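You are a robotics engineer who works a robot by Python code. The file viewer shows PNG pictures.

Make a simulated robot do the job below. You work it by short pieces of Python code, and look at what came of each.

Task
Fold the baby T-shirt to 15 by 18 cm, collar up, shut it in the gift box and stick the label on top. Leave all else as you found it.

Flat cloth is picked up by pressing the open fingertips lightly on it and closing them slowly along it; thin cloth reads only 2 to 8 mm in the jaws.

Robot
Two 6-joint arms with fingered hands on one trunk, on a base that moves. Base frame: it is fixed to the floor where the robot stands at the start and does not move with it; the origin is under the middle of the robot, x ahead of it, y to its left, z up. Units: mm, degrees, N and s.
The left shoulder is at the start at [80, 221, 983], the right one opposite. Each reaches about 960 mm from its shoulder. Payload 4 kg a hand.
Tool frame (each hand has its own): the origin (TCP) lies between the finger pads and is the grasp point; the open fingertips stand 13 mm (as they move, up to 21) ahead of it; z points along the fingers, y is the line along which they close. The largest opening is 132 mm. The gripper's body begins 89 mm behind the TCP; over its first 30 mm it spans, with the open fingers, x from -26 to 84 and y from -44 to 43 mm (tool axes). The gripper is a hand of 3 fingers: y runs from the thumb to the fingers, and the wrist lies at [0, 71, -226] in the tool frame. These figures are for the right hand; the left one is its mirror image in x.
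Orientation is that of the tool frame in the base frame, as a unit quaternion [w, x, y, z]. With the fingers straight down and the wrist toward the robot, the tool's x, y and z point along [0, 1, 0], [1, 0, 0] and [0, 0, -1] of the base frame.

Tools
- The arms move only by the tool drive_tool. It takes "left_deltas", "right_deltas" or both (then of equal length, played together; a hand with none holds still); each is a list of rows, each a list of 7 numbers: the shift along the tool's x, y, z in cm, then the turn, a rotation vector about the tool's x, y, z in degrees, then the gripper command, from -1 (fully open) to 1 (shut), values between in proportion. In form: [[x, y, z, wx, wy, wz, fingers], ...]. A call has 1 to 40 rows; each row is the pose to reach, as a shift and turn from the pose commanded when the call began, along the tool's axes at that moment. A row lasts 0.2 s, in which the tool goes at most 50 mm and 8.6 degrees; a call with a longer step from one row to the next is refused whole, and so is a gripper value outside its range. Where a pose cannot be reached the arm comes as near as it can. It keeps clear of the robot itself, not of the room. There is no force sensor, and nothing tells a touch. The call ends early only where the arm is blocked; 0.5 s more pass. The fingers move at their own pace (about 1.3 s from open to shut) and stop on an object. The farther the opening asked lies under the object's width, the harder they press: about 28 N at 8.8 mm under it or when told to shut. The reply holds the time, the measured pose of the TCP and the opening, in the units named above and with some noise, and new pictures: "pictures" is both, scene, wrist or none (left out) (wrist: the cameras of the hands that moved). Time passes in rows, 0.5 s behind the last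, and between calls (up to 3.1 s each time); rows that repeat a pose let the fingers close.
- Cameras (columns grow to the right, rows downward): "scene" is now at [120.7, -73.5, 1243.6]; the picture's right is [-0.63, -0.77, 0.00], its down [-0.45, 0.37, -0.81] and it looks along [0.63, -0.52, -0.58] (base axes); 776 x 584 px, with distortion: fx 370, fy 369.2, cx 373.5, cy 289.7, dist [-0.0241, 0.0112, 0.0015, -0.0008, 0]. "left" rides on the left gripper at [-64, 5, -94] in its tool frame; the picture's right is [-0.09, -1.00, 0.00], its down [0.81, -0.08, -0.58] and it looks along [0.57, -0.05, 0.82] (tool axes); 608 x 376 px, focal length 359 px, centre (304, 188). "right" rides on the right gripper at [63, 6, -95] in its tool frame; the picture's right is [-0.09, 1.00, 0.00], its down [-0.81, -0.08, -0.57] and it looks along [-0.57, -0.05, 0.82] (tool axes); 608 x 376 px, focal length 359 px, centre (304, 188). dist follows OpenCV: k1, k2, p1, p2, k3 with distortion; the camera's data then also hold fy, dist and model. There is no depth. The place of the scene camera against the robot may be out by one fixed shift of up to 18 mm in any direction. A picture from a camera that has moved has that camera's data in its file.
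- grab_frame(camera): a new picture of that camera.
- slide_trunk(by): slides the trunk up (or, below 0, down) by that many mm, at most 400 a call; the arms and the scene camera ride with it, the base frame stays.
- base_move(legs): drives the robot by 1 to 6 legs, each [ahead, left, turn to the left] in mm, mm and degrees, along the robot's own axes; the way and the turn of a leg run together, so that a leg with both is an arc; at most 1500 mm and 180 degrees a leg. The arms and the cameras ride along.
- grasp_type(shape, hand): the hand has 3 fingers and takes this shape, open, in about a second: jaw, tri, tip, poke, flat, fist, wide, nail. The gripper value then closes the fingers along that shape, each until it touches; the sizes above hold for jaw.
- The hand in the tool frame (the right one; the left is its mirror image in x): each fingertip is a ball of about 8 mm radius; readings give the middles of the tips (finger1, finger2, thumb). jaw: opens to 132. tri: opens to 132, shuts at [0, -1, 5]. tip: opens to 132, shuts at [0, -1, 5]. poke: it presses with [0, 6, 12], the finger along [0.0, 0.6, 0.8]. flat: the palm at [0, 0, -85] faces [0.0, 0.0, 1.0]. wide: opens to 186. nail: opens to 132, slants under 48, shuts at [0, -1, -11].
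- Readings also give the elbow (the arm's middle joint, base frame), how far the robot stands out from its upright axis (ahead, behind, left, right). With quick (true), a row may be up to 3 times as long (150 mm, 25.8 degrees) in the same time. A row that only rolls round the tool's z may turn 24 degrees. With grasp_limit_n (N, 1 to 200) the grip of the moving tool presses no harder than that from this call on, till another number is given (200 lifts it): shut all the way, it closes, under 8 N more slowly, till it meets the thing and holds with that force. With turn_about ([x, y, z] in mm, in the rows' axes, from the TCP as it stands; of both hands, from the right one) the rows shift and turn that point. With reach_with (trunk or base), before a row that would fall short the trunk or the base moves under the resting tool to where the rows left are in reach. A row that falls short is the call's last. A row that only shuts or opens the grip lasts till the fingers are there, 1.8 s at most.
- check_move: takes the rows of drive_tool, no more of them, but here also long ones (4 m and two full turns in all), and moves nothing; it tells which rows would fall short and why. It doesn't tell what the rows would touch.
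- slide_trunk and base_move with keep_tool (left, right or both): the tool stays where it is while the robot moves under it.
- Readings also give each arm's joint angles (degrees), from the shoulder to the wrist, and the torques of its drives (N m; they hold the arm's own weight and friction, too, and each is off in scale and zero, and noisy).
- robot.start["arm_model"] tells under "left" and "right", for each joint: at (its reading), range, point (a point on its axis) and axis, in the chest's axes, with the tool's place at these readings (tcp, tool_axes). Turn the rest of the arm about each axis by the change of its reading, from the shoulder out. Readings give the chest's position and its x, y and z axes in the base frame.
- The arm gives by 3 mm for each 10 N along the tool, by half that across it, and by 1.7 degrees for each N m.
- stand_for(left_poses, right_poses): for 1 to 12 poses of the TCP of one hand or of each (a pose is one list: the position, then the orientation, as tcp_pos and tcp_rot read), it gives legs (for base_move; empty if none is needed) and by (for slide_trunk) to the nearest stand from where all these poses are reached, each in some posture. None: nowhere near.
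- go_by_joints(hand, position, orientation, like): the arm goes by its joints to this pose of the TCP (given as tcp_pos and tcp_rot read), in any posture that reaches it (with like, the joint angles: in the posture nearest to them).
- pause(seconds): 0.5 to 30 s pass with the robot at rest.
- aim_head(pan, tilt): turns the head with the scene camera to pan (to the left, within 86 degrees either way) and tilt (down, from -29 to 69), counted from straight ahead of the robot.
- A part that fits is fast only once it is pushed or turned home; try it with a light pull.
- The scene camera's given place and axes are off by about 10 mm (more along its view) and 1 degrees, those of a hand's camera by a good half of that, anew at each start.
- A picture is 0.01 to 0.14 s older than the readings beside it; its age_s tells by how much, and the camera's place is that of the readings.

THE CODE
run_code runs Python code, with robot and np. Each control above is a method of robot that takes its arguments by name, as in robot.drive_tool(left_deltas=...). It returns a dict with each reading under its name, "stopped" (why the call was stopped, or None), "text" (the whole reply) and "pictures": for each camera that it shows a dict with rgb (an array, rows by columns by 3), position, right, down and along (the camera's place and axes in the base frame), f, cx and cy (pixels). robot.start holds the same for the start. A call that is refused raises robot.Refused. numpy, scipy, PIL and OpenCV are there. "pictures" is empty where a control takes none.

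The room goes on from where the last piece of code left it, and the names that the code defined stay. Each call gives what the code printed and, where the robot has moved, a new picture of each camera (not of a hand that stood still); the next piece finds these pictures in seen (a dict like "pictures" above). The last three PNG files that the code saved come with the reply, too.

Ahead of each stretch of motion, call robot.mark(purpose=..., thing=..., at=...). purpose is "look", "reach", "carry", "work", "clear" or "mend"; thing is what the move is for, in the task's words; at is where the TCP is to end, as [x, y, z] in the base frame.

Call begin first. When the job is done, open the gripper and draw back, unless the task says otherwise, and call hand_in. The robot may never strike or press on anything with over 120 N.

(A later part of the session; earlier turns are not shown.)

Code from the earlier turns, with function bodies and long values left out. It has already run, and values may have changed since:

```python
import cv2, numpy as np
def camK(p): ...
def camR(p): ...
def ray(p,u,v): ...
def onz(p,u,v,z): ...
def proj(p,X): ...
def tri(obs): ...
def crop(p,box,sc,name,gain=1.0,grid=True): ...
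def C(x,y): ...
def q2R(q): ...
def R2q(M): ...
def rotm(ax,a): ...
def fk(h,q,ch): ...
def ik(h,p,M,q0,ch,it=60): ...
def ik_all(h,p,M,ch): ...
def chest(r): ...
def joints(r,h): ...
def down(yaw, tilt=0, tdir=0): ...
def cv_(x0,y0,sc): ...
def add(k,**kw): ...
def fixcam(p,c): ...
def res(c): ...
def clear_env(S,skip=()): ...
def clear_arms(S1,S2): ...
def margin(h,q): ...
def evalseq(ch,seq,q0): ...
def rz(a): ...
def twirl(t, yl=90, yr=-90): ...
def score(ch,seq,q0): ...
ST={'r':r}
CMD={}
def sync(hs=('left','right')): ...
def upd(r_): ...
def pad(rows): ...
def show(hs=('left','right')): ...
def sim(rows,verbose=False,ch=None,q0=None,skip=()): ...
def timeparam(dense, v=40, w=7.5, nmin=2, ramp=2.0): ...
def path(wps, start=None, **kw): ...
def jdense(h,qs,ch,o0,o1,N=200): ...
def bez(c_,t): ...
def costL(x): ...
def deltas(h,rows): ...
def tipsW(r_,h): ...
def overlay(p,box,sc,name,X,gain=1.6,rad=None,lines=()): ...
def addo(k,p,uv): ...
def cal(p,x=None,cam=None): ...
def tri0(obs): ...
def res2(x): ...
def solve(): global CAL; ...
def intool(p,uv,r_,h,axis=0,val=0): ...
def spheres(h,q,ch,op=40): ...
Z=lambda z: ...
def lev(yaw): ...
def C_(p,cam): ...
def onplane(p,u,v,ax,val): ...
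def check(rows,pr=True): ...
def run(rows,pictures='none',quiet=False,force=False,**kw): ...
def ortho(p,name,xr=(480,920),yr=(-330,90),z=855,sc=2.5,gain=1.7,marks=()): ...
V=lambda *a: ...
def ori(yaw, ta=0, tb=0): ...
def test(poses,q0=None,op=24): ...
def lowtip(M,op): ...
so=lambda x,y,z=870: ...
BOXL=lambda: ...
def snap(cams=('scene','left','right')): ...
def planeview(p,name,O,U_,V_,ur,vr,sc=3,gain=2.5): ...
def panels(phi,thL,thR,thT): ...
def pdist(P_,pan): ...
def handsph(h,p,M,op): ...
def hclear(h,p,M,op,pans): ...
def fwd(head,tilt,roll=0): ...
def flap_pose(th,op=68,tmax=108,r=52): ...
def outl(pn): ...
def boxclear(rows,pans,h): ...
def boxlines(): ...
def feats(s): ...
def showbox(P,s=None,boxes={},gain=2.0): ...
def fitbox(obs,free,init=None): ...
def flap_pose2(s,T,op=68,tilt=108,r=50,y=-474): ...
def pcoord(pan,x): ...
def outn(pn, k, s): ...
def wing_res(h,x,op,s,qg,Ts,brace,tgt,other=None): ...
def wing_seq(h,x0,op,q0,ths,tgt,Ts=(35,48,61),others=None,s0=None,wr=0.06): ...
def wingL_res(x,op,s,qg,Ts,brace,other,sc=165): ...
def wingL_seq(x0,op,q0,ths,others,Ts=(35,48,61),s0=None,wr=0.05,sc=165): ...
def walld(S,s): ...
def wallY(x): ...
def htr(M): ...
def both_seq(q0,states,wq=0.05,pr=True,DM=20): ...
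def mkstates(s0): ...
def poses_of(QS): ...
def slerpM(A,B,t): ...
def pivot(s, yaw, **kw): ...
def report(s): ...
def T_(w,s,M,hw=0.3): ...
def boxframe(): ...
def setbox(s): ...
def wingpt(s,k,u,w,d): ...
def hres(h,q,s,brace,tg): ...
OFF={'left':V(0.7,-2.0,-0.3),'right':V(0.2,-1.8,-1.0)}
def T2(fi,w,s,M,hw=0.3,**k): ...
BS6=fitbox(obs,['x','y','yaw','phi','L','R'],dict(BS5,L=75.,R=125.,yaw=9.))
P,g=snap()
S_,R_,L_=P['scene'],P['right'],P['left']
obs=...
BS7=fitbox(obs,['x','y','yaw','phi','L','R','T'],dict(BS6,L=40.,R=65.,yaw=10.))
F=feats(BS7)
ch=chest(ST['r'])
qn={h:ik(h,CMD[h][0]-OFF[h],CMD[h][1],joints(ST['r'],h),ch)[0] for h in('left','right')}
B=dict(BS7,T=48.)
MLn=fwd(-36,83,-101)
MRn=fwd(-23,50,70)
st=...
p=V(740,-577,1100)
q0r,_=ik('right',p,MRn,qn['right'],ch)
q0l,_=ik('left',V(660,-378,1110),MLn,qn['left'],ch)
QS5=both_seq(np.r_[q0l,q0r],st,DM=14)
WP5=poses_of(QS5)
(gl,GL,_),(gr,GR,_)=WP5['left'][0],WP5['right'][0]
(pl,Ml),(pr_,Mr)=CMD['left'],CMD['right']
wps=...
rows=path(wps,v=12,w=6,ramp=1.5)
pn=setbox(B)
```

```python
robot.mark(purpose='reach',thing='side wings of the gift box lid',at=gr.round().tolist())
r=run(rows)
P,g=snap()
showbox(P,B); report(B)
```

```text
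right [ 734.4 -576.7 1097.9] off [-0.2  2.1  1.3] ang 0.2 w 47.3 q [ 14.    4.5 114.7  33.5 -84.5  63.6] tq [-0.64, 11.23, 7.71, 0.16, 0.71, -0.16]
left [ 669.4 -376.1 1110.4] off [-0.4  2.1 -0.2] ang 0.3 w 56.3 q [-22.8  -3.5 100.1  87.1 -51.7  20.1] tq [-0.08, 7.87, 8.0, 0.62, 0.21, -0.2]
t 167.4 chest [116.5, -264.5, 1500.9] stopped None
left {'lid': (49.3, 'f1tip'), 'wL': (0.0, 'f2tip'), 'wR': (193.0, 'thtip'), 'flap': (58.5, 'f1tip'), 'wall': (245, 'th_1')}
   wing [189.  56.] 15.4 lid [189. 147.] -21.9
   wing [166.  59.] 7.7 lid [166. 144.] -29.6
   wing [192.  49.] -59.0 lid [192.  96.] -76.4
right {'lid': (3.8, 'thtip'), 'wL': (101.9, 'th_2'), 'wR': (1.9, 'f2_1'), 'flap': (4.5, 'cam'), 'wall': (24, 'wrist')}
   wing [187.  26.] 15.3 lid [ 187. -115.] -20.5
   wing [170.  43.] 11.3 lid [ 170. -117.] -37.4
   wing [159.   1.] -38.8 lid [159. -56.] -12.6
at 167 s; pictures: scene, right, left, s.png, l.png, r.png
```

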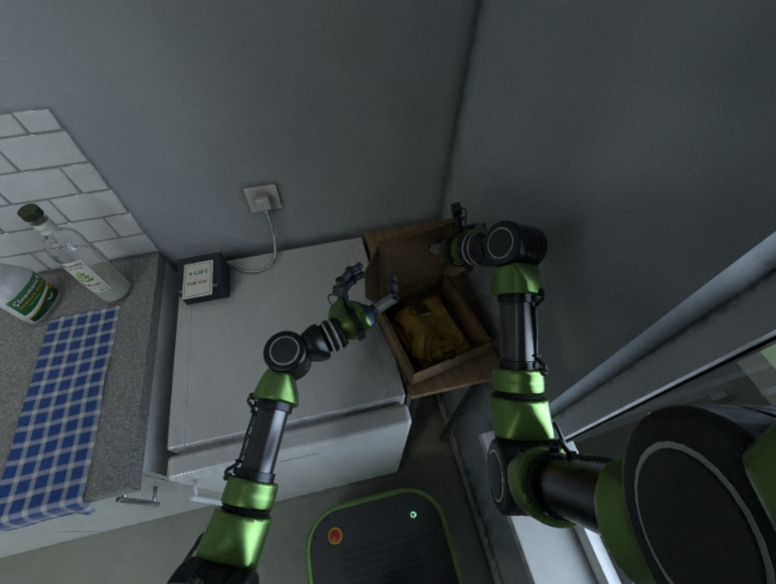

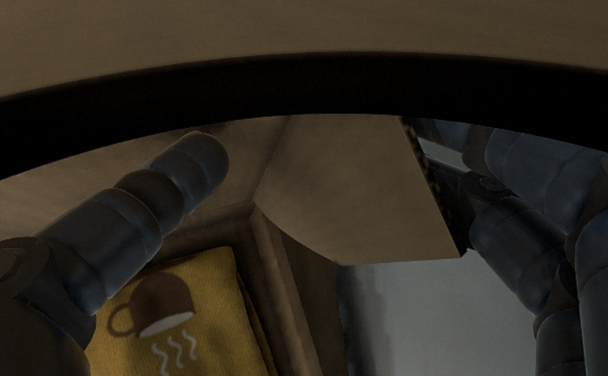

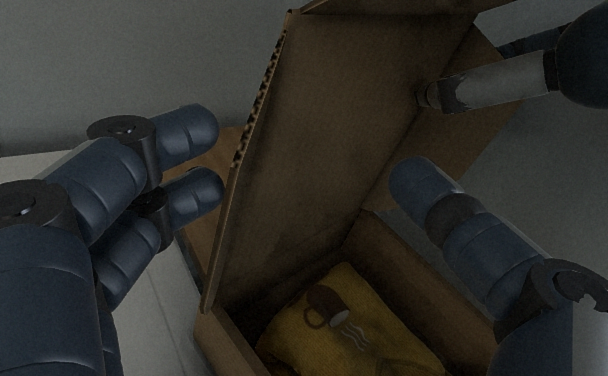

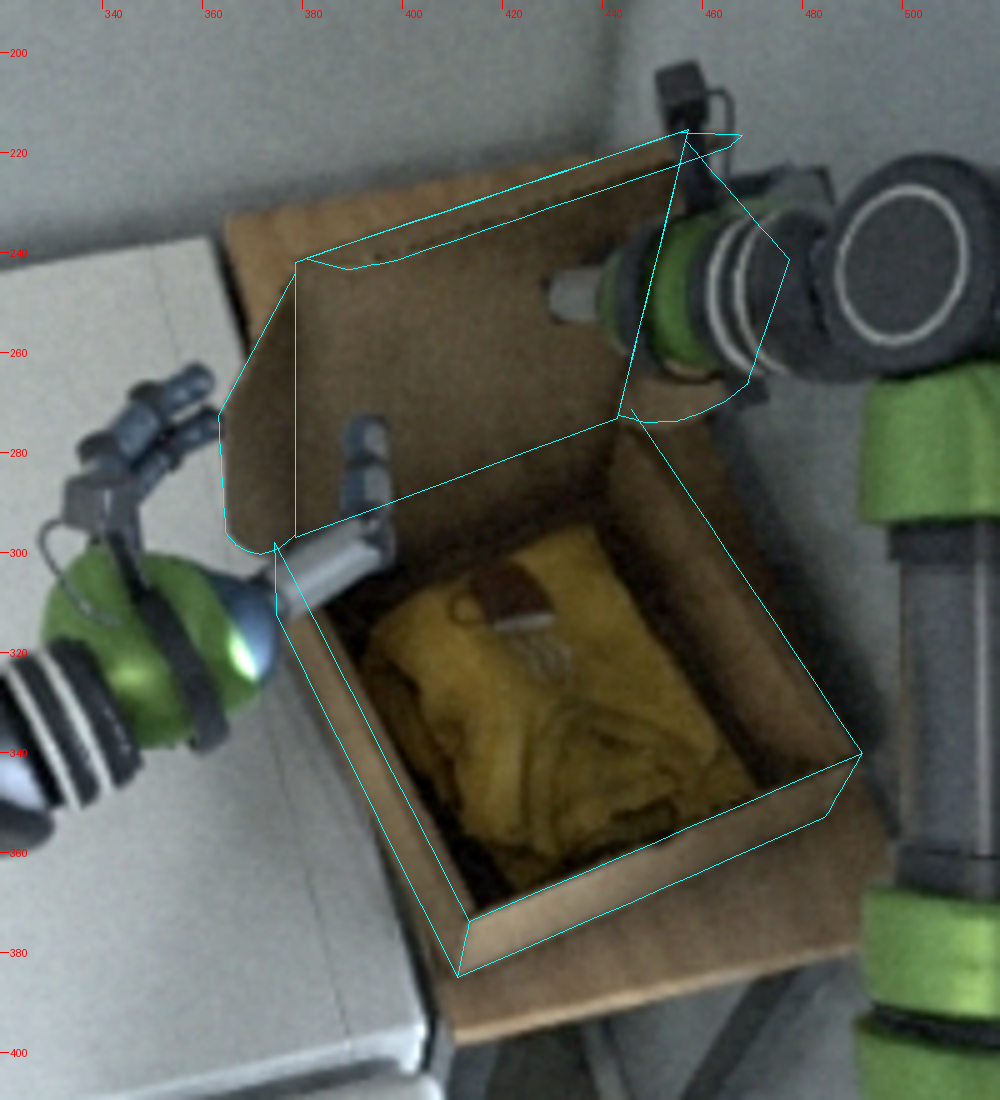

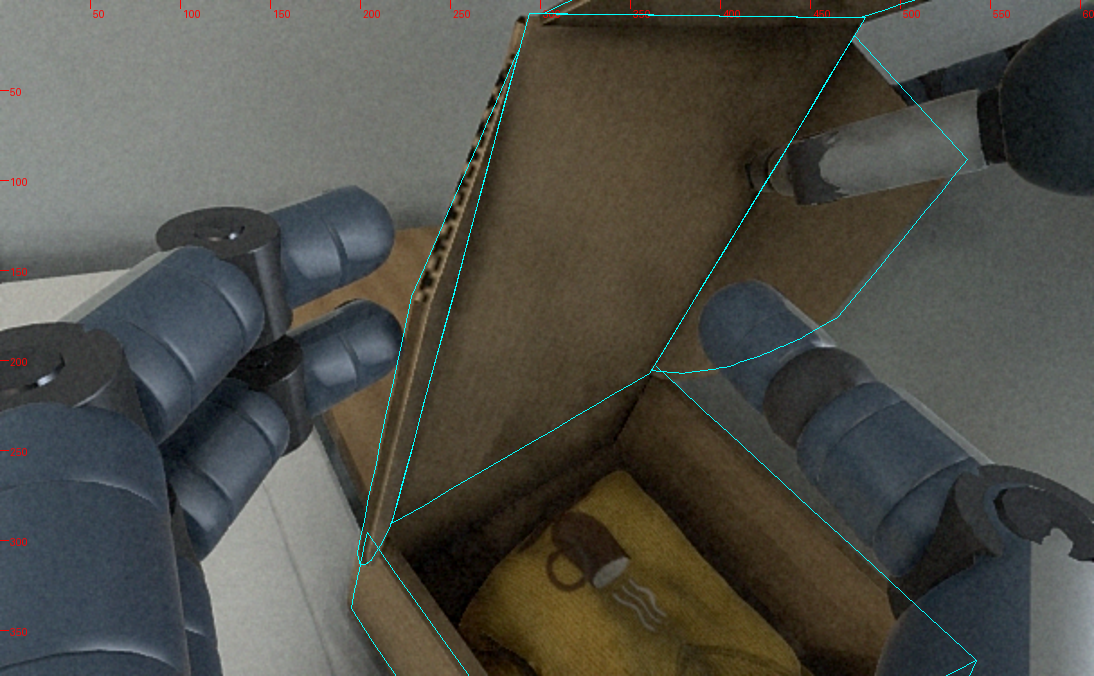

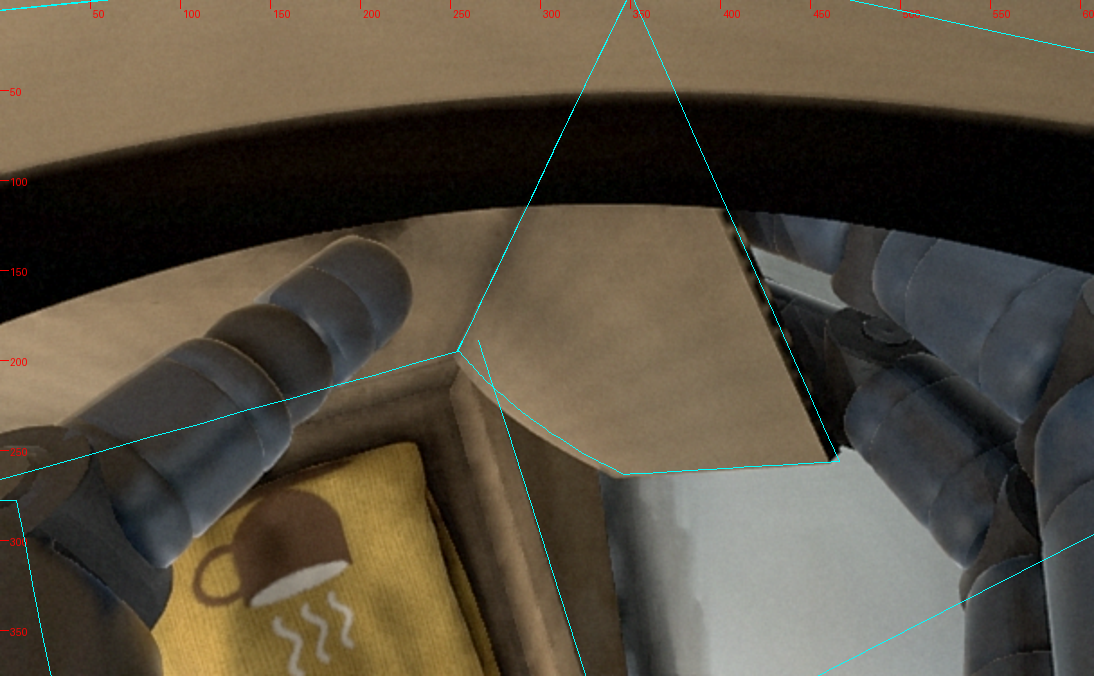

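```python
wps={h:list(WP5[h][1:]) for h in WP5}
for i,dy in enumerate((0.5,1.2,2)):
    p,M,o=wps['left'][i]; wps['left'][i]=(p+V(0,-dy,0),M,o)
rows=path(wps,v=9,w=6,ramp=1.5); sim(rows,skip=('back',))
robot.mark(purpose='work',thing='side wings of the gift box lid',at=wps['left'][-1][0].round().tolist())
r=run(rows)
P,g=snap()
showbox(P,st[-1][0]); report(st[-1][0])
```

```text
n 9 {'err': (np.float64(0.0), 8, 'right'), 'arms': ((31, 'finger-hand'), 8), 'left': ((145, 'hand-boxL'), 6), 'left_m': (47.0, 1), 'right': ((21, 'fore-rwall'), 0), 'right_m': (30.5, 0)} {'left': [-32.0, -1.0, 97.0, 86.0, -42.0, 20.0], 'right': [13.0, 3.0, 115.0, 36.0, -81.0, 68.0]}
left [ 656.4 -434.6 1110.1] off [-0.8  2.2 -0.5] ang 0.3 w 56.6 q [-31.9  -1.1  97.5  85.5 -42.6  20.5] tq [-0.99, 10.71, 8.37, 0.63, -0.21, -0.19]
right [ 729.2 -557.9 1095.9] off [-0.5  1.5  1.1] ang 0.4 w 47.3 q [ 12.5   3.1 115.9  35.1 -81.9  68.7] tq [-1.35, 10.02, 7.55, 0.64, 0.29, -0.08]
t 169.8 chest [116.6, -264.5, 1500.8] stopped None
left {'lid': (36.8, 'f1tip'), 'wL': (-4.3, 'f2tip'), 'wR': (114.7, 'thtip'), 'flap': (40.7, 'f1tip'), 'wall': (186, 'th_1')}
   wing [189.  45.] 5.3 lid [189.  91.] -45.6
   wing [165.  50.] 6.8 lid [165.  92.] -50.3
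   wing [192. 106.] -36.9 lid [192.  40.] -99.0
right {'lid': (3.9, 'thtip'), 'wL': (68.9, 'th_2'), 'wR': (0.5, 'f1tip'), 'flap': (6.8, 'cam'), 'wall': (36, 'wrist')}
   wing [182.  22.] 9.8 lid [182. -98.] -24.0
   wing [165.  39.] 10.2 lid [165. -95.] -39.8
   wing [159.  25.] -52.6 lid [159. -36.] -13.2
at 170 s; pictures: scene, right, left, s.png, l.png, r.png
```

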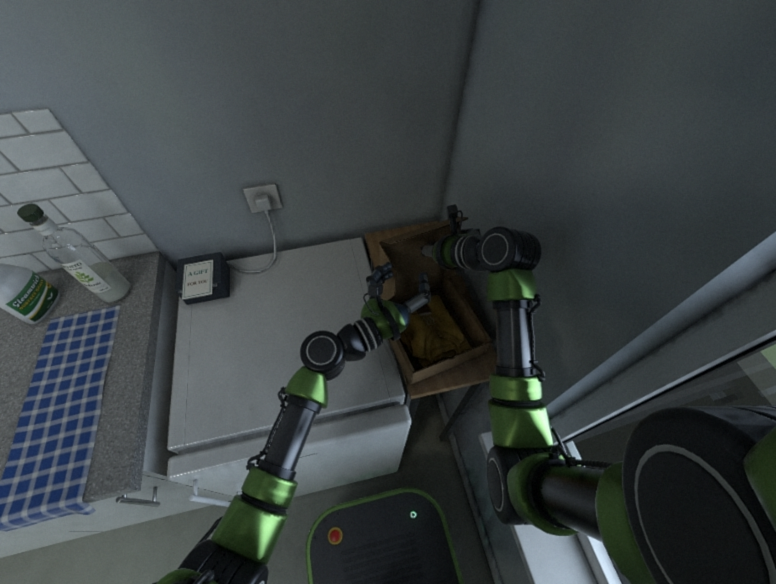

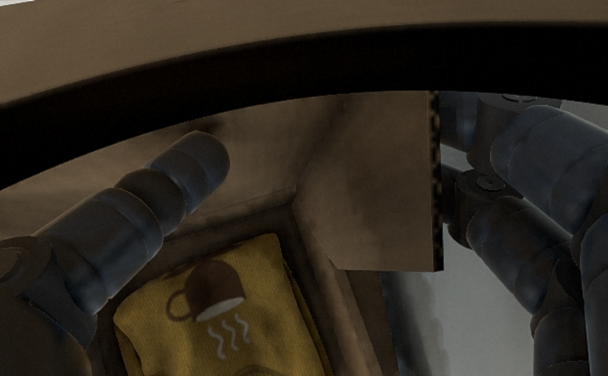

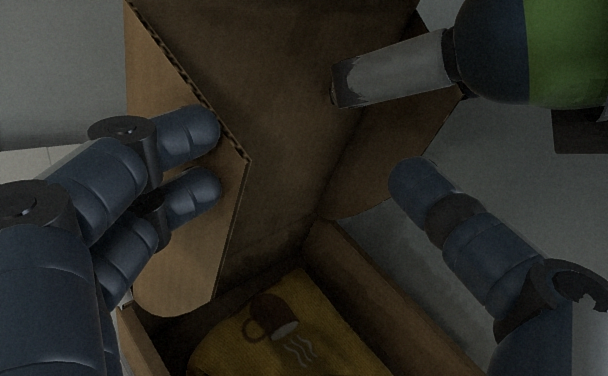

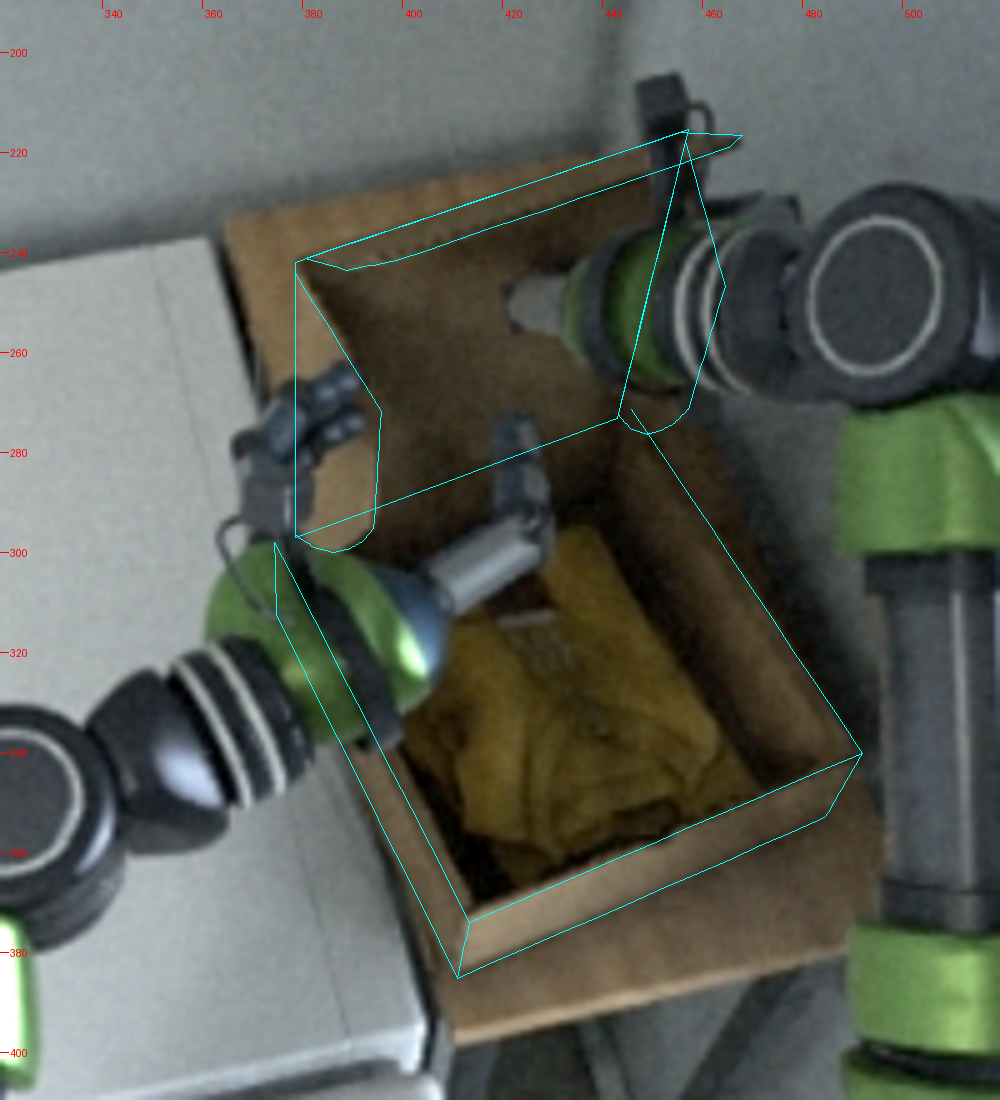

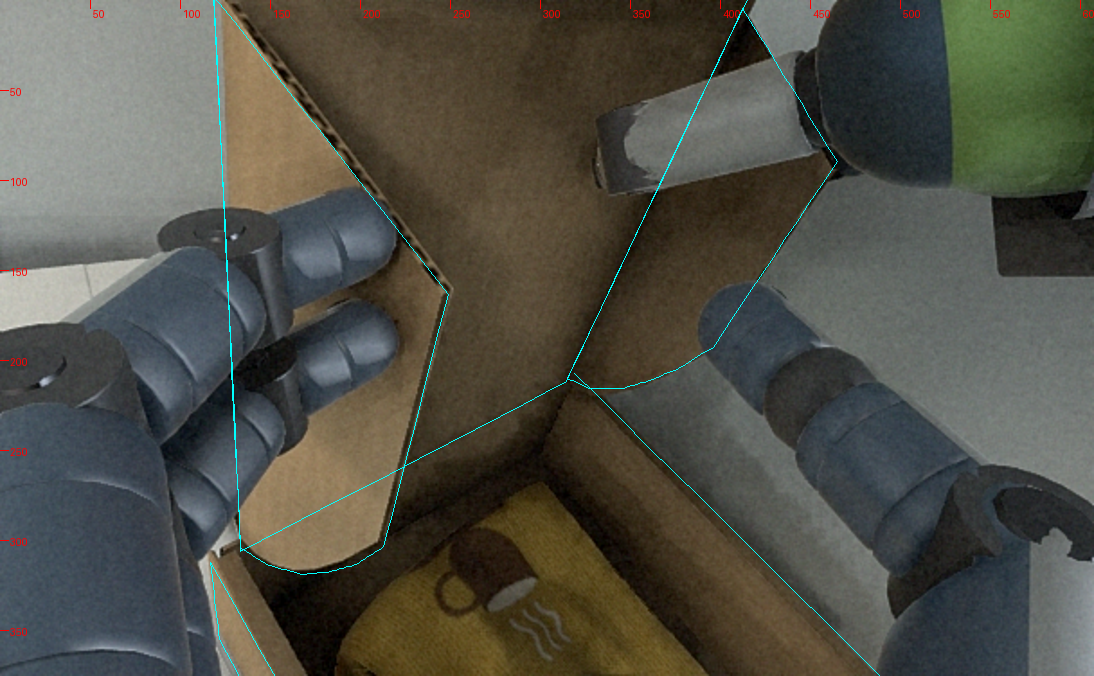

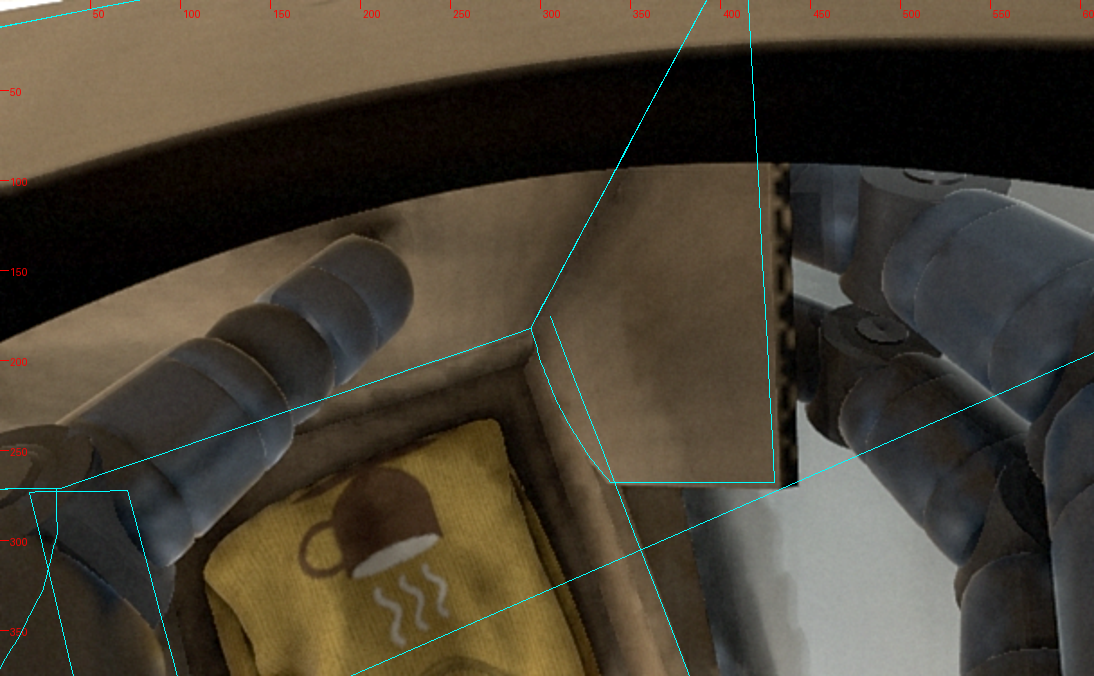

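```python
ch=chest(ST['r']); BE=dict(st[-1][0])
qn={h:ik(h,CMD[h][0]-OFF[h],CMD[h][1],joints(ST['r'],h),ch)[0] for h in('left','right')}
st2=[]
for ph in (80,70,60,50,41,32):
    st2.append((dict(BE,phi=float(ph)),(0,0),T2(1,50.5,165.5,fwd(-38,83+(90-ph)*0.12,-103),0.3,om=0.3),T2(0,22,182,fwd(-19,49+(90-ph)*0.8,76),0.05,om=0.5)))
QS6=both_seq(np.r_[qn['left'],qn['right']],st2,DM=14)
```

```text
phi80 th99 c1 D37
  L [ 629. -436. 1100.] [ -38.   84. -103.] [-33.  -4.  97.  92. -43.  15.] f(166,50) d[ 0. -0.] th(201,44,84) (133, 'hand-boxL') 
  R [ 702. -561. 1092.] [-16.  52.  82.] [ 16.  -3. 119.  41. -76.  67.] f(183,22) d[0. 0.] th(164,-36,2) (25, 'fore-rwall')
phi70 th99 c3 D25
  L [ 604. -440. 1084.] [ -38.   85. -103.] [-36.  -6.  97.  96. -40.   9.] f(165,50) d[0. 0.] th(209,44,77) (116, 'hand-boxL') 
  R [ 674. -566. 1080.] [-16.  62.  85.] [ 19. -13. 120.  50. -63.  52.] f(184,23) d[-0.  1.] th(162,-37,2) (25, 'fore-rwall')
phi60 th99 c6 D17
  L [ 582. -443. 1064.] [ -38.   86. -103.] [-39.  -8.  94. 105. -38.  -2.] f(165,50) d[0. 0.] th(214,44,69) (97, 'hand-boxF') 
  R [ 649. -571. 1062.] [-16.  71.  88.] [ 22. -20. 116.  65. -53.  32.] f(184,23) d[-0.  1.] th(161,-37,2) (25, 'fore-rwall')
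phi50 th99 c9 D14
  L [ 563. -446. 1040.] [ -39.   88. -104.] [-41.  -9.  90. 113. -40. -12.] f(165,50) d[0. 0.] th(220,46,61) (81, 'hand-boxF') 
  R [ 628. -575. 1041.] [-16.  81.  91.] [ 25. -23. 108.  87. -50.   5.] f(185,24) d[-0.  2.] th(160,-38,2) (25, 'fore-rwall')
phi41 th99 c11 D14
  L [ 550. -448. 1016.] [ -38.   89. -103.] [-43.  -9.  85. 122. -40. -23.] f(165,50) d[0. 0.] th(222,46,53) (70, 'hand-boxF') 
  R [ 612. -578. 1019.] [-16.  90.  95.] [ 27. -23.  98. 105. -54. -17.] f(185,24) d[-0.  2.] th(159,-39,2) (25, 'fore-rwall')
phi32 th99 c13 D17
  L [ 540. -449.  990.] [ -37.   92. -103.] [-46.  -7.  76. 134. -43. -38.] f(165,51) d[1. 0.] th(223,46,44) (53, 'hand-boxF') 
  R [ 600. -580.  995.] [-17.  98.  99.] [ 28. -20.  84. 120. -63. -36.] f(185,24) d[-0.  2.] th(159,-39,2) (10, 'hand-boxF')
at 170 s; pictures: none, as the robot has not moved
```

```python
WP6=poses_of(QS6)
# keep the squeeze as it is now
for i in range(len(WP6['left'])):
    p,M,o=WP6['left'][i]; WP6['left'][i]=(p+V(0.3,-2,0),M,o)
rows=path({h:WP6[h][:4] for h in WP6},v=11,w=4,ramp=2); sim(rows,skip=('back','boxL','boxR','boxF'))
robot.mark(purpose='work',thing='lid of the gift box',at=WP6['right'][3][0].round().tolist())
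r=run(rows)
P,g=snap()
showbox(P,st2[3][0]); report(st2[3][0])
```

```text
n 14 {'err': (np.float64(0.0), 13, 'right'), 'arms': ((12, 'finger-hand'), 11), 'left': ((80, 'hand-boxF'), 13), 'left_m': (50.0, 1), 'right': ((23, 'fore-rwall'), 3), 'right_m': (26.8, 5)} {'left': [-41.0, -8.0, 89.0, 113.0, -39.0, -12.0], 'right': [25.0, -23.0, 108.0, 87.0, -50.0, 5.0]}
left [ 562.6 -448.  1039.9] off [-1.2  1.7 -0.3] ang 0.3 w 55.9 q [-41.3  -8.8  89.6 113.3 -39.  -12.1] tq [0.34, 6.95, 7.81, 0.47, -0.45, -0.19]
right [ 627.2 -575.3 1041.3] off [-0.9  1.4  1.3] ang 0.2 w 47.8 q [ 24.9 -23.4 108.4  86.7 -49.7   4.7] tq [0.18, 3.16, 8.3, 0.44, -0.05, -0.21]
t 173.4 chest [115.2, -264.2, 1500.9] stopped None
left {'lid': (23.2, 'f1tip'), 'wL': (-4.4, 'f2tip'), 'wR': (119.1, 'thtip'), 'flap': (31.6, 'th_1'), 'wall': (175, 'thtip')}
   wing [180.  32.] 4.8 lid [180.  93.] -32.8
   wing [166.  52.] 4.5 lid [166.  89.] -51.8
   wing [220.  78.] -36.8 lid [220.  44.] -71.7
right {'lid': (2.4, 'thtip'), 'wL': (68.5, 'th_2'), 'wR': (0.5, 'f1tip'), 'flap': (1.7, 'cam'), 'wall': (26, 'wrist')}
   wing [185.  24.] 8.5 lid [185. -96.] -25.2
   wing [169.  41.] 11.2 lid [169. -95.] -42.7
   wing [161.  23.] -52.6 lid [161. -37.] -11.8
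at 173 s; pictures: scene, right, left, s.png, l.png, r.png
```

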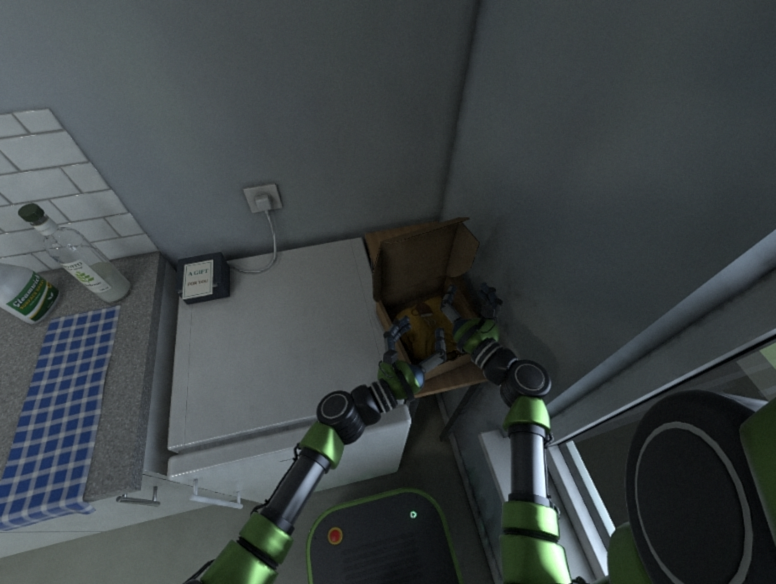

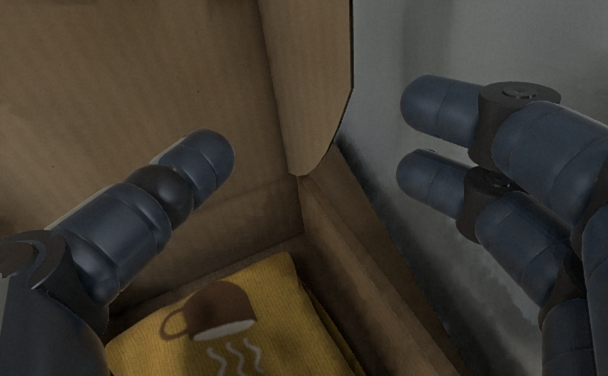

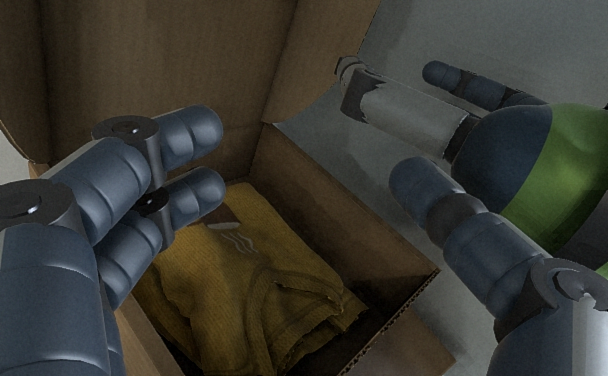

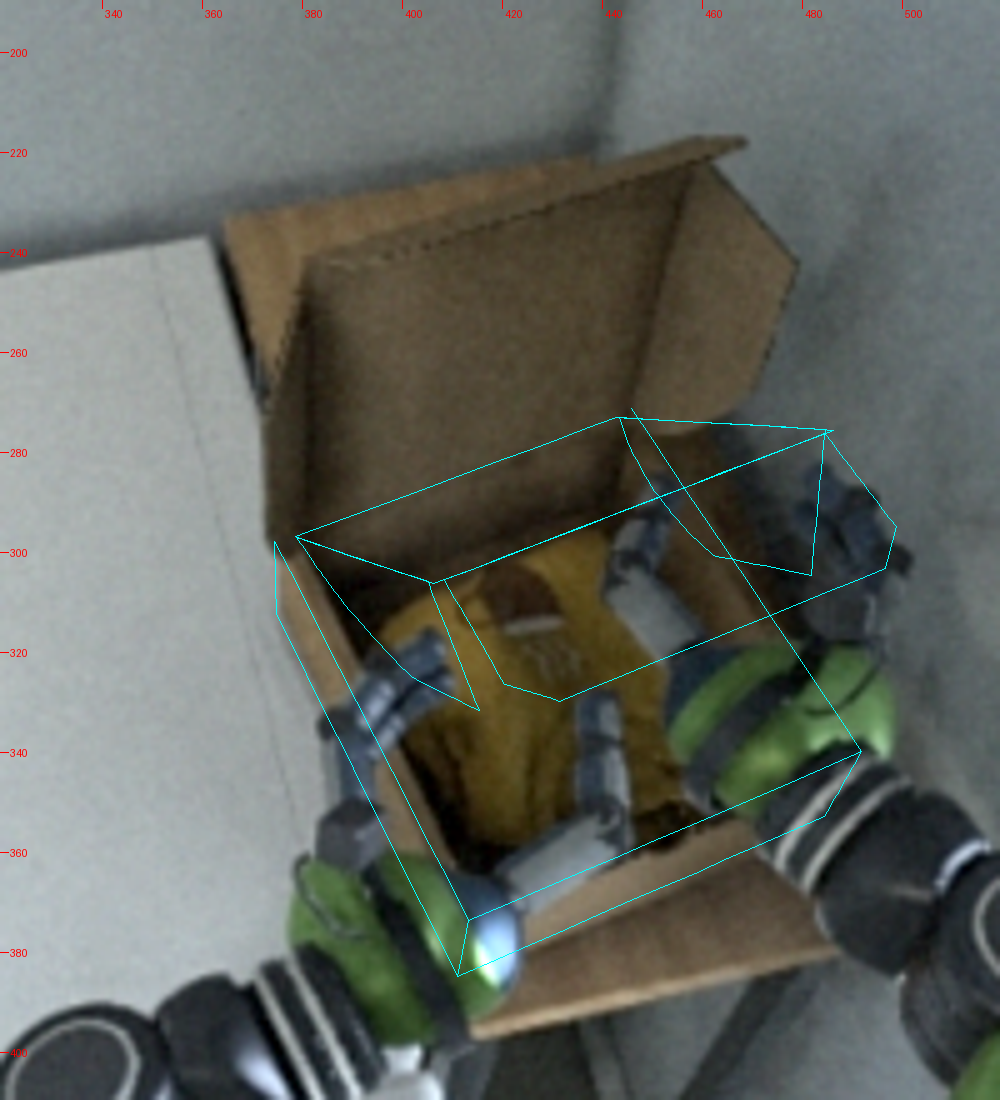

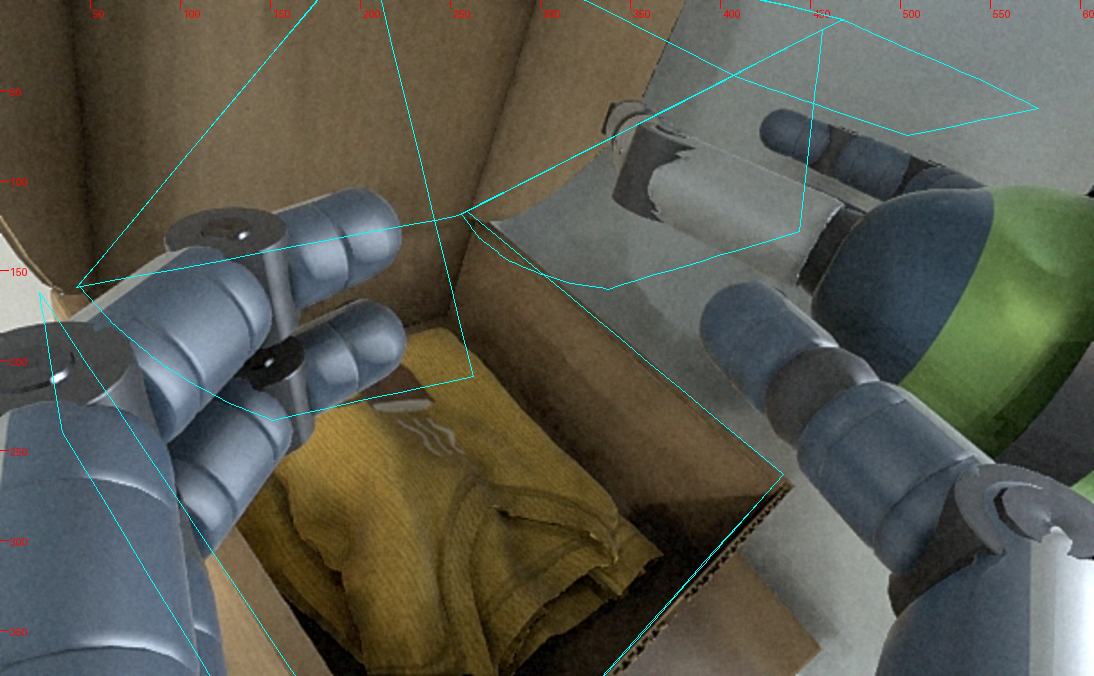

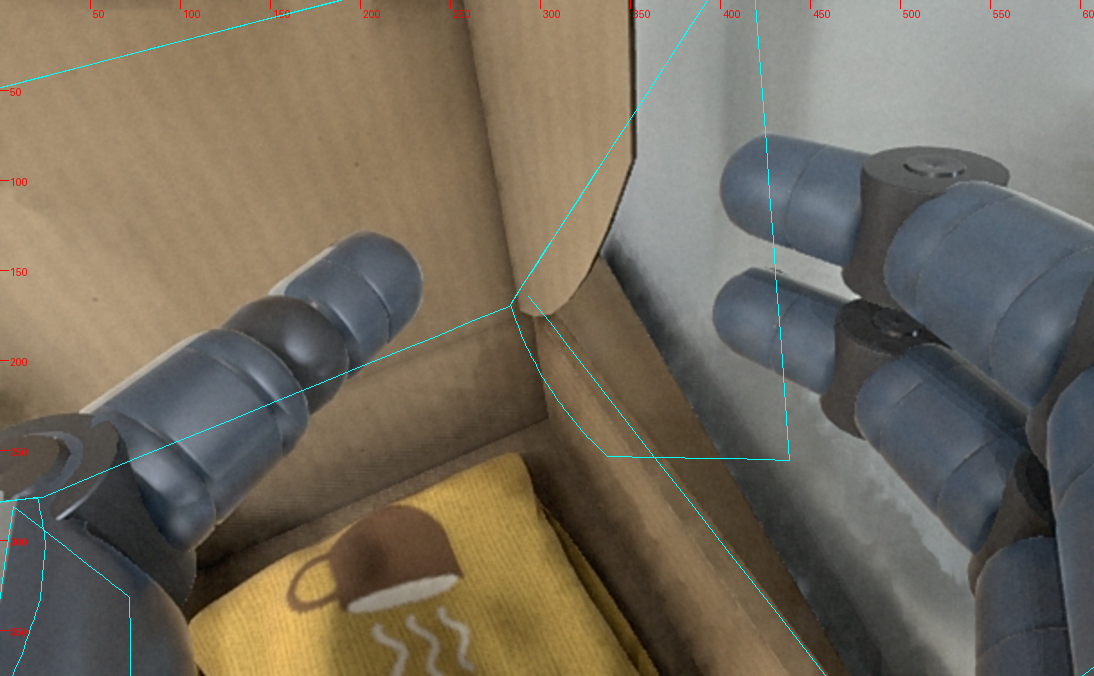

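```python
S_,R_,L_=P['scene'],P['right'],P['left']
obs=[(S_,'cr',(459,216.6)),(S_,'cl',(380.5,241.5)),(S_,'Rt',(479.2,242)),(S_,'Tr1',(469,217.5)),(S_,'Lt',(372,273)),(S_,'Rb',(470,272)),
 (L_,'frt',(439,269)),(L_,('flt','frt'),(345,372)),(L_,'brt',(272,122)),(L_,('hr','cr'),(290,20)),(L_,('hl','cl'),(42,30)),(L_,'hl',(48,162)),(L_,('Rt','Rb'),(377,10)),
 (R_,'Rb',(352,88)),(R_,('Rt','Rb'),(351,10)),(R_,('hr','cr'),(262,20)),(R_,('brt','frt'),(460,372))]
BS8=fitbox(obs,['x','y','yaw','phi','L','R'],dict(BS7,L=50.,R=72.)); showbox(P,BS8)
F=feats(BS8); print({k:F[k].round() for k in('flb','frb','blb','brt','Tl','Tr','Rt','Lt','cr')})
```

```text
{'x': 740.8, 'y': -494.1, 'yaw': 8.2, 'phi': 90.2, 'L': 51.8, 'R': 74.7, 'T': 48.5, 'roll': 0.0, 'pitch': 0.0, 'dz': 0.0} [ 1.3 -0.4  0.  -0.5 -0.2  1.4  1.8 -0.  -0.2  1.1  0.9 -5.2  2.3  1.   1.3 -4.4 -1.   3.  -1.5  2.  -1.3 -0.8 -1.5 -1.7  1.8  0.7  1.6]
{'flb': array([ 511., -423.,  850.]), 'frb': array([ 540., -628.,  850.]), 'blb': array([ 728., -391.,  850.]), 'brt': array([ 758., -596.,  925.]), 'Tl': array([ 682., -429., 1186.]), 'Tr': array([ 702., -573., 1186.]), 'Rt': array([ 695., -612., 1112.]), 'Lt': array([ 672., -369., 1112.]), 'cr': array([ 755., -586., 1141.])}
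at 173 s; pictures: s.png, l.png, r.png
```

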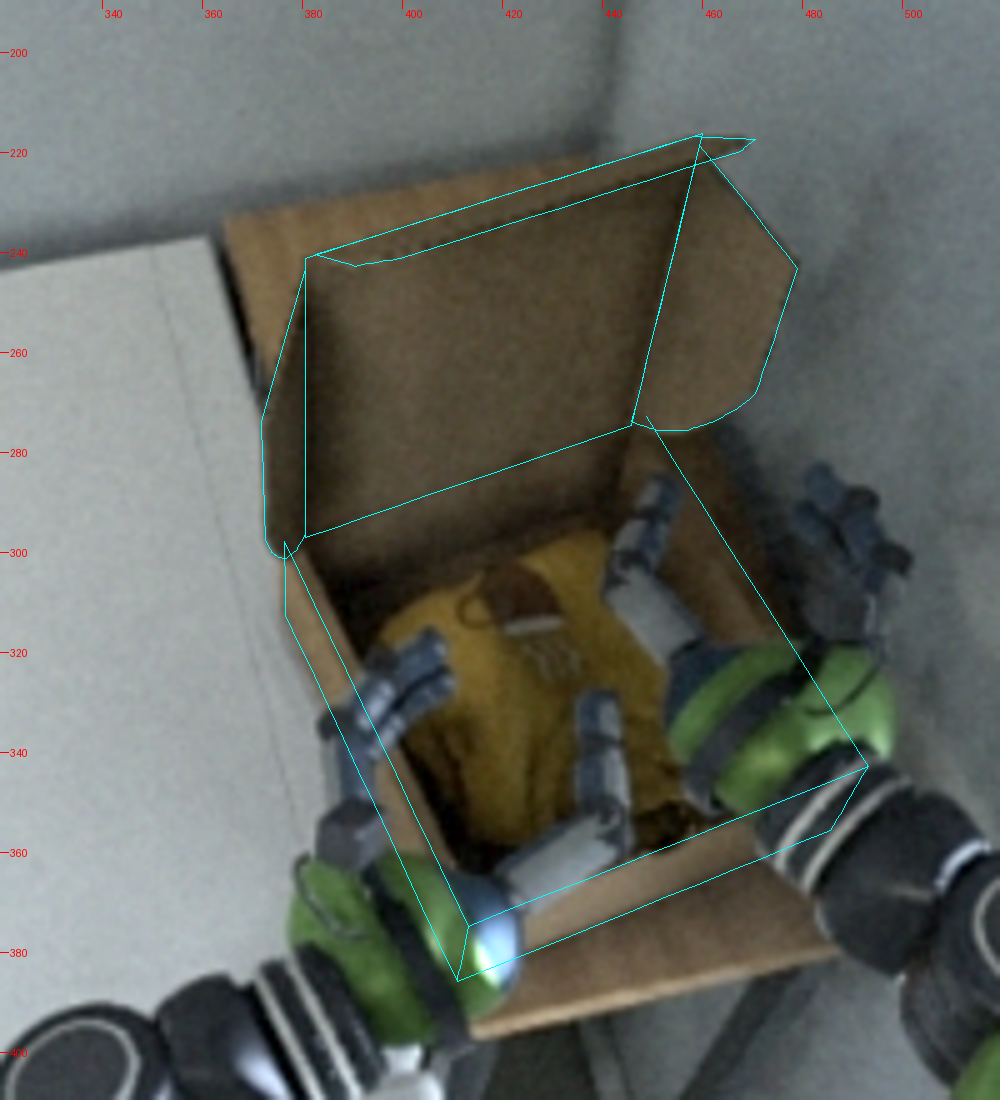

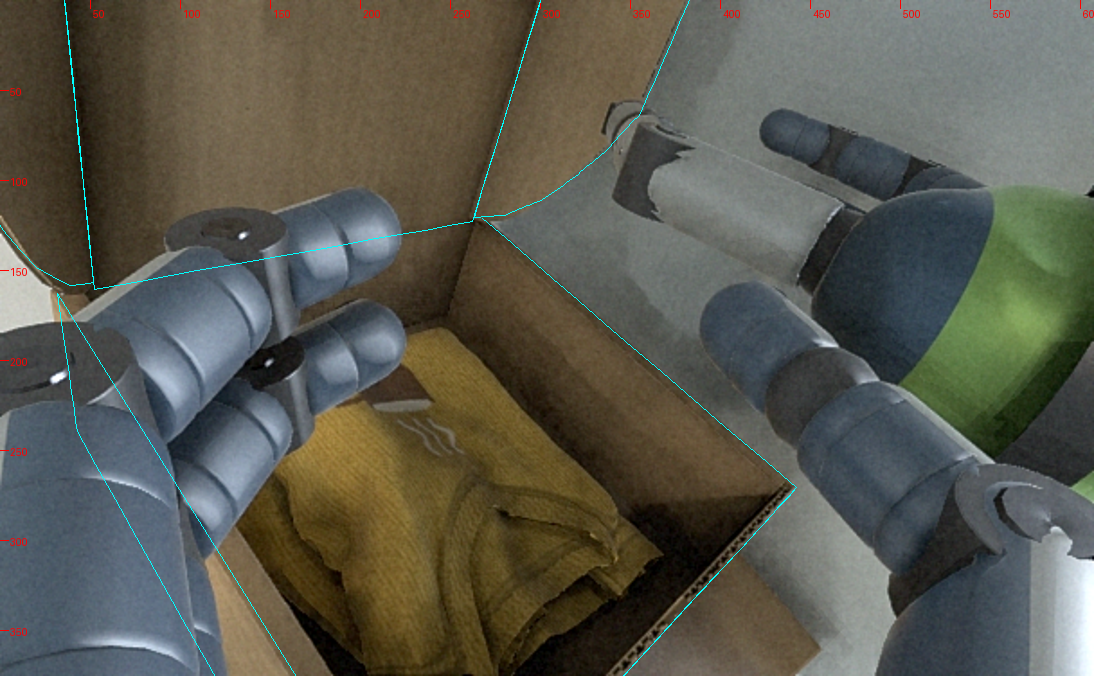

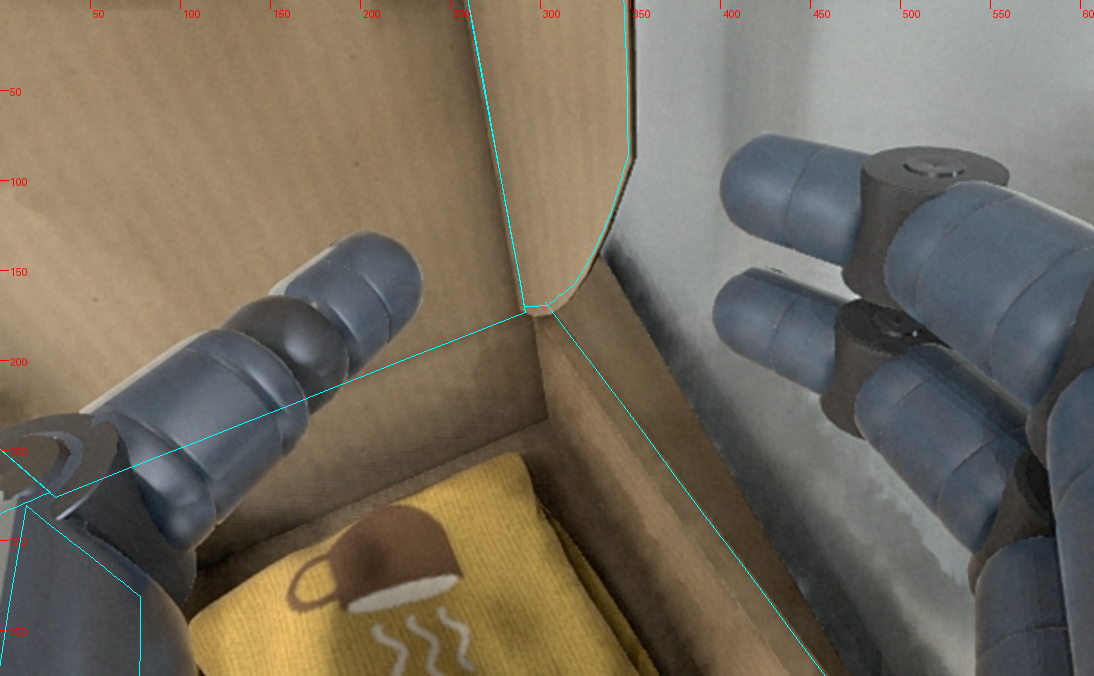

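```python
ch=chest(ST['r']); B=dict(BS8,T=48.5,phi=90.)
def lidc(s,x):
    pn=setbox(s); O,es,ey,_=pn['lid']; return np.array([(x-O)@es,(x-O)@outn(pn,'lid',s),(x-O)@ey])
def lidpt(s,u,n,lat):
    pn=setbox(s); O,es,ey,_=pn['lid']; return O+es*u+outn(pn,'lid',s)*n+ey*lat
def leftQ(s,op,mid,th,spin=0):
    # mid: (s,n,lat) of the middle between the two fingertips; th: thumb tip; the finger pair lies across the crease
    m=lidpt(s,*mid); t=lidpt(s,*th); y=(m-t)/np.linalg.norm(m-t); ey=setbox(s)['lid'][2]
    z=-ey-(-ey@y)*y; z/=np.linalg.norm(z); M=np.c_[np.cross(y,z),y,z]@rotm([0,1,0],np.radians(spin))
    return t+y*(op/2+8.3)-M@V(0,0,5),M,np.linalg.norm(m-t)-16.6
BQ=dict(B,L=99.,R=102.)
tq=lidc(BQ,wingpt(BQ,'wL',174,46,6.5)); print(tq.round(1))
for spin in (0,12,-12):
    p,M,op=leftQ(BQ,60,(221.5,6,62),tq,spin); p,M,op=leftQ(BQ,op,(221.5,6,62),tq,spin)
    q,e=ik('left',p,M,np.array([-15,15,90,60,-90,60.]),ch); print('spin',spin,'op',round(op,1),p.round(),htr(M).round(),q.round(),round(e,1),[lidc(BQ,p+M@V(sx,op/2+8.3,5)).round(1) for sx in(12,-12)],hclear('left',p,M,op,setbox(BQ)))
    for ph in (75,60,45,33):
        s=dict(BQ,phi=float(ph)); p2,M2,_=leftQ(s,op,(221.5,6,62),tq,spin); q,e=ik('left',p2,M2,q,ch); print('    ',ph,p2.round(),htr(M2).round(),q.round(),round(e,1),clear_env(spheres('left',q,ch,op),('back','boxL','boxR','boxF')))
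```

```text
[174.  -46.5  92.2]
spin 0 op 60.3 [ 711. -416. 1125.] [-99.  75. -50.] [ -16.   43.   49.   50. -115.  -40.] 4.1 [array([212.6,  14.1,  62. ]), array([230.4,  -2.1,  62. ])] {'lid': (5.1, 'f2tip'), 'wL': (-2.5, 'thtip'), 'wR': (145.6, 'f1tip'), 'flap': (1.2, 'f1tip'), 'wall': (221, 'f1tip')}
     75 [ 660. -423. 1113.] [-95.  71. -35.] [ -19.   29.   76.   43. -114.  -39.] 0.0 (195, 'hand-boxL')
     60 [ 615. -430. 1089.] [-89.  68. -19.] [ -24.   17.   92.   33. -106.  -42.] 0.0 (175, 'hand-boxL')
     45 [ 577. -435. 1053.] [-83.  67.  -3.] [-30.   7. 102.  22. -93. -46.] 0.0 (141, 'hand-boxL')
     33 [ 554. -438. 1019.] [-78.  67.  10.] [-35.  -0. 104.  13. -79. -48.] 0.0 (105, 'hand-boxL')
spin 12 op 60.3 [ 710. -416. 1126.] [-91.  66. -47.] [ -18.   37.   65.   45. -115.  -26.] 7.9 [array([213.5,  14.6,  64.3]), array([229.5,  -2.6,  59.7])] {'lid': (5.6, 'f2tip'), 'wL': (-2.5, 'thtip'), 'wR': (143.1, 'f1tip'), 'flap': (0.2, 'f1tip'), 'wall': (219, 'f1tip')}
     75 [ 659. -423. 1114.] [-84.  64. -31.] [ -22.   24.   88.   37. -112.  -27.] 0.0 (207, 'hand-boxL')
     60 [ 614. -430. 1089.] [-77.  65. -14.] [ -28.   13.  101.   26. -102.  -31.] 0.0 (180, 'hand-boxL')
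     45 [ 576. -435. 1053.] [-70.  67.   2.] [-35.   2. 108.  14. -86. -34.] 0.0 (139, 'hand-boxL')
     33 [ 553. -439. 1018.] [-65.  70.  15.] [-41.  -5. 107.   3. -71. -33.] 0.0 (99, 'hand-boxF')
spin -12 op 60.3 [ 711. -416. 1124.] [-107.   84.  -52.] [ -15.   58.   15.   49. -111.  -62.] 12.6 [array([212.1,  13.2,  59.7]), array([230.9,  -1.2,  64.3])] {'lid': (4.2, 'f2tip'), 'wL': (-2.5, 'thtip'), 'wR': (143.4, 'f2tip'), 'flap': (2.1, 'f1tip'), 'wall': (221, 'f2tip')}
     75 [ 661. -423. 1113.] [-105.   78.  -38.] [ -18.   35.   61.   47. -115.  -52.] 0.0 (180, 'hand-boxL')
     60 [ 615. -430. 1089.] [-101.   72.  -23.] [ -22.   23.   81.   39. -109.  -53.] 0.0 (166, 'hand-boxL')
     45 [ 578. -435. 1053.] [-96.  68.  -8.] [-26.  13.  93.  29. -99. -58.] 0.0 (138, 'hand-boxL')
     33 [ 555. -438. 1019.] [-91.  66.   5.] [-31.   6.  98.  20. -87. -60.] 0.0 (109, 'hand-boxL')
at 173 s; pictures: none, as the robot has not moved
```

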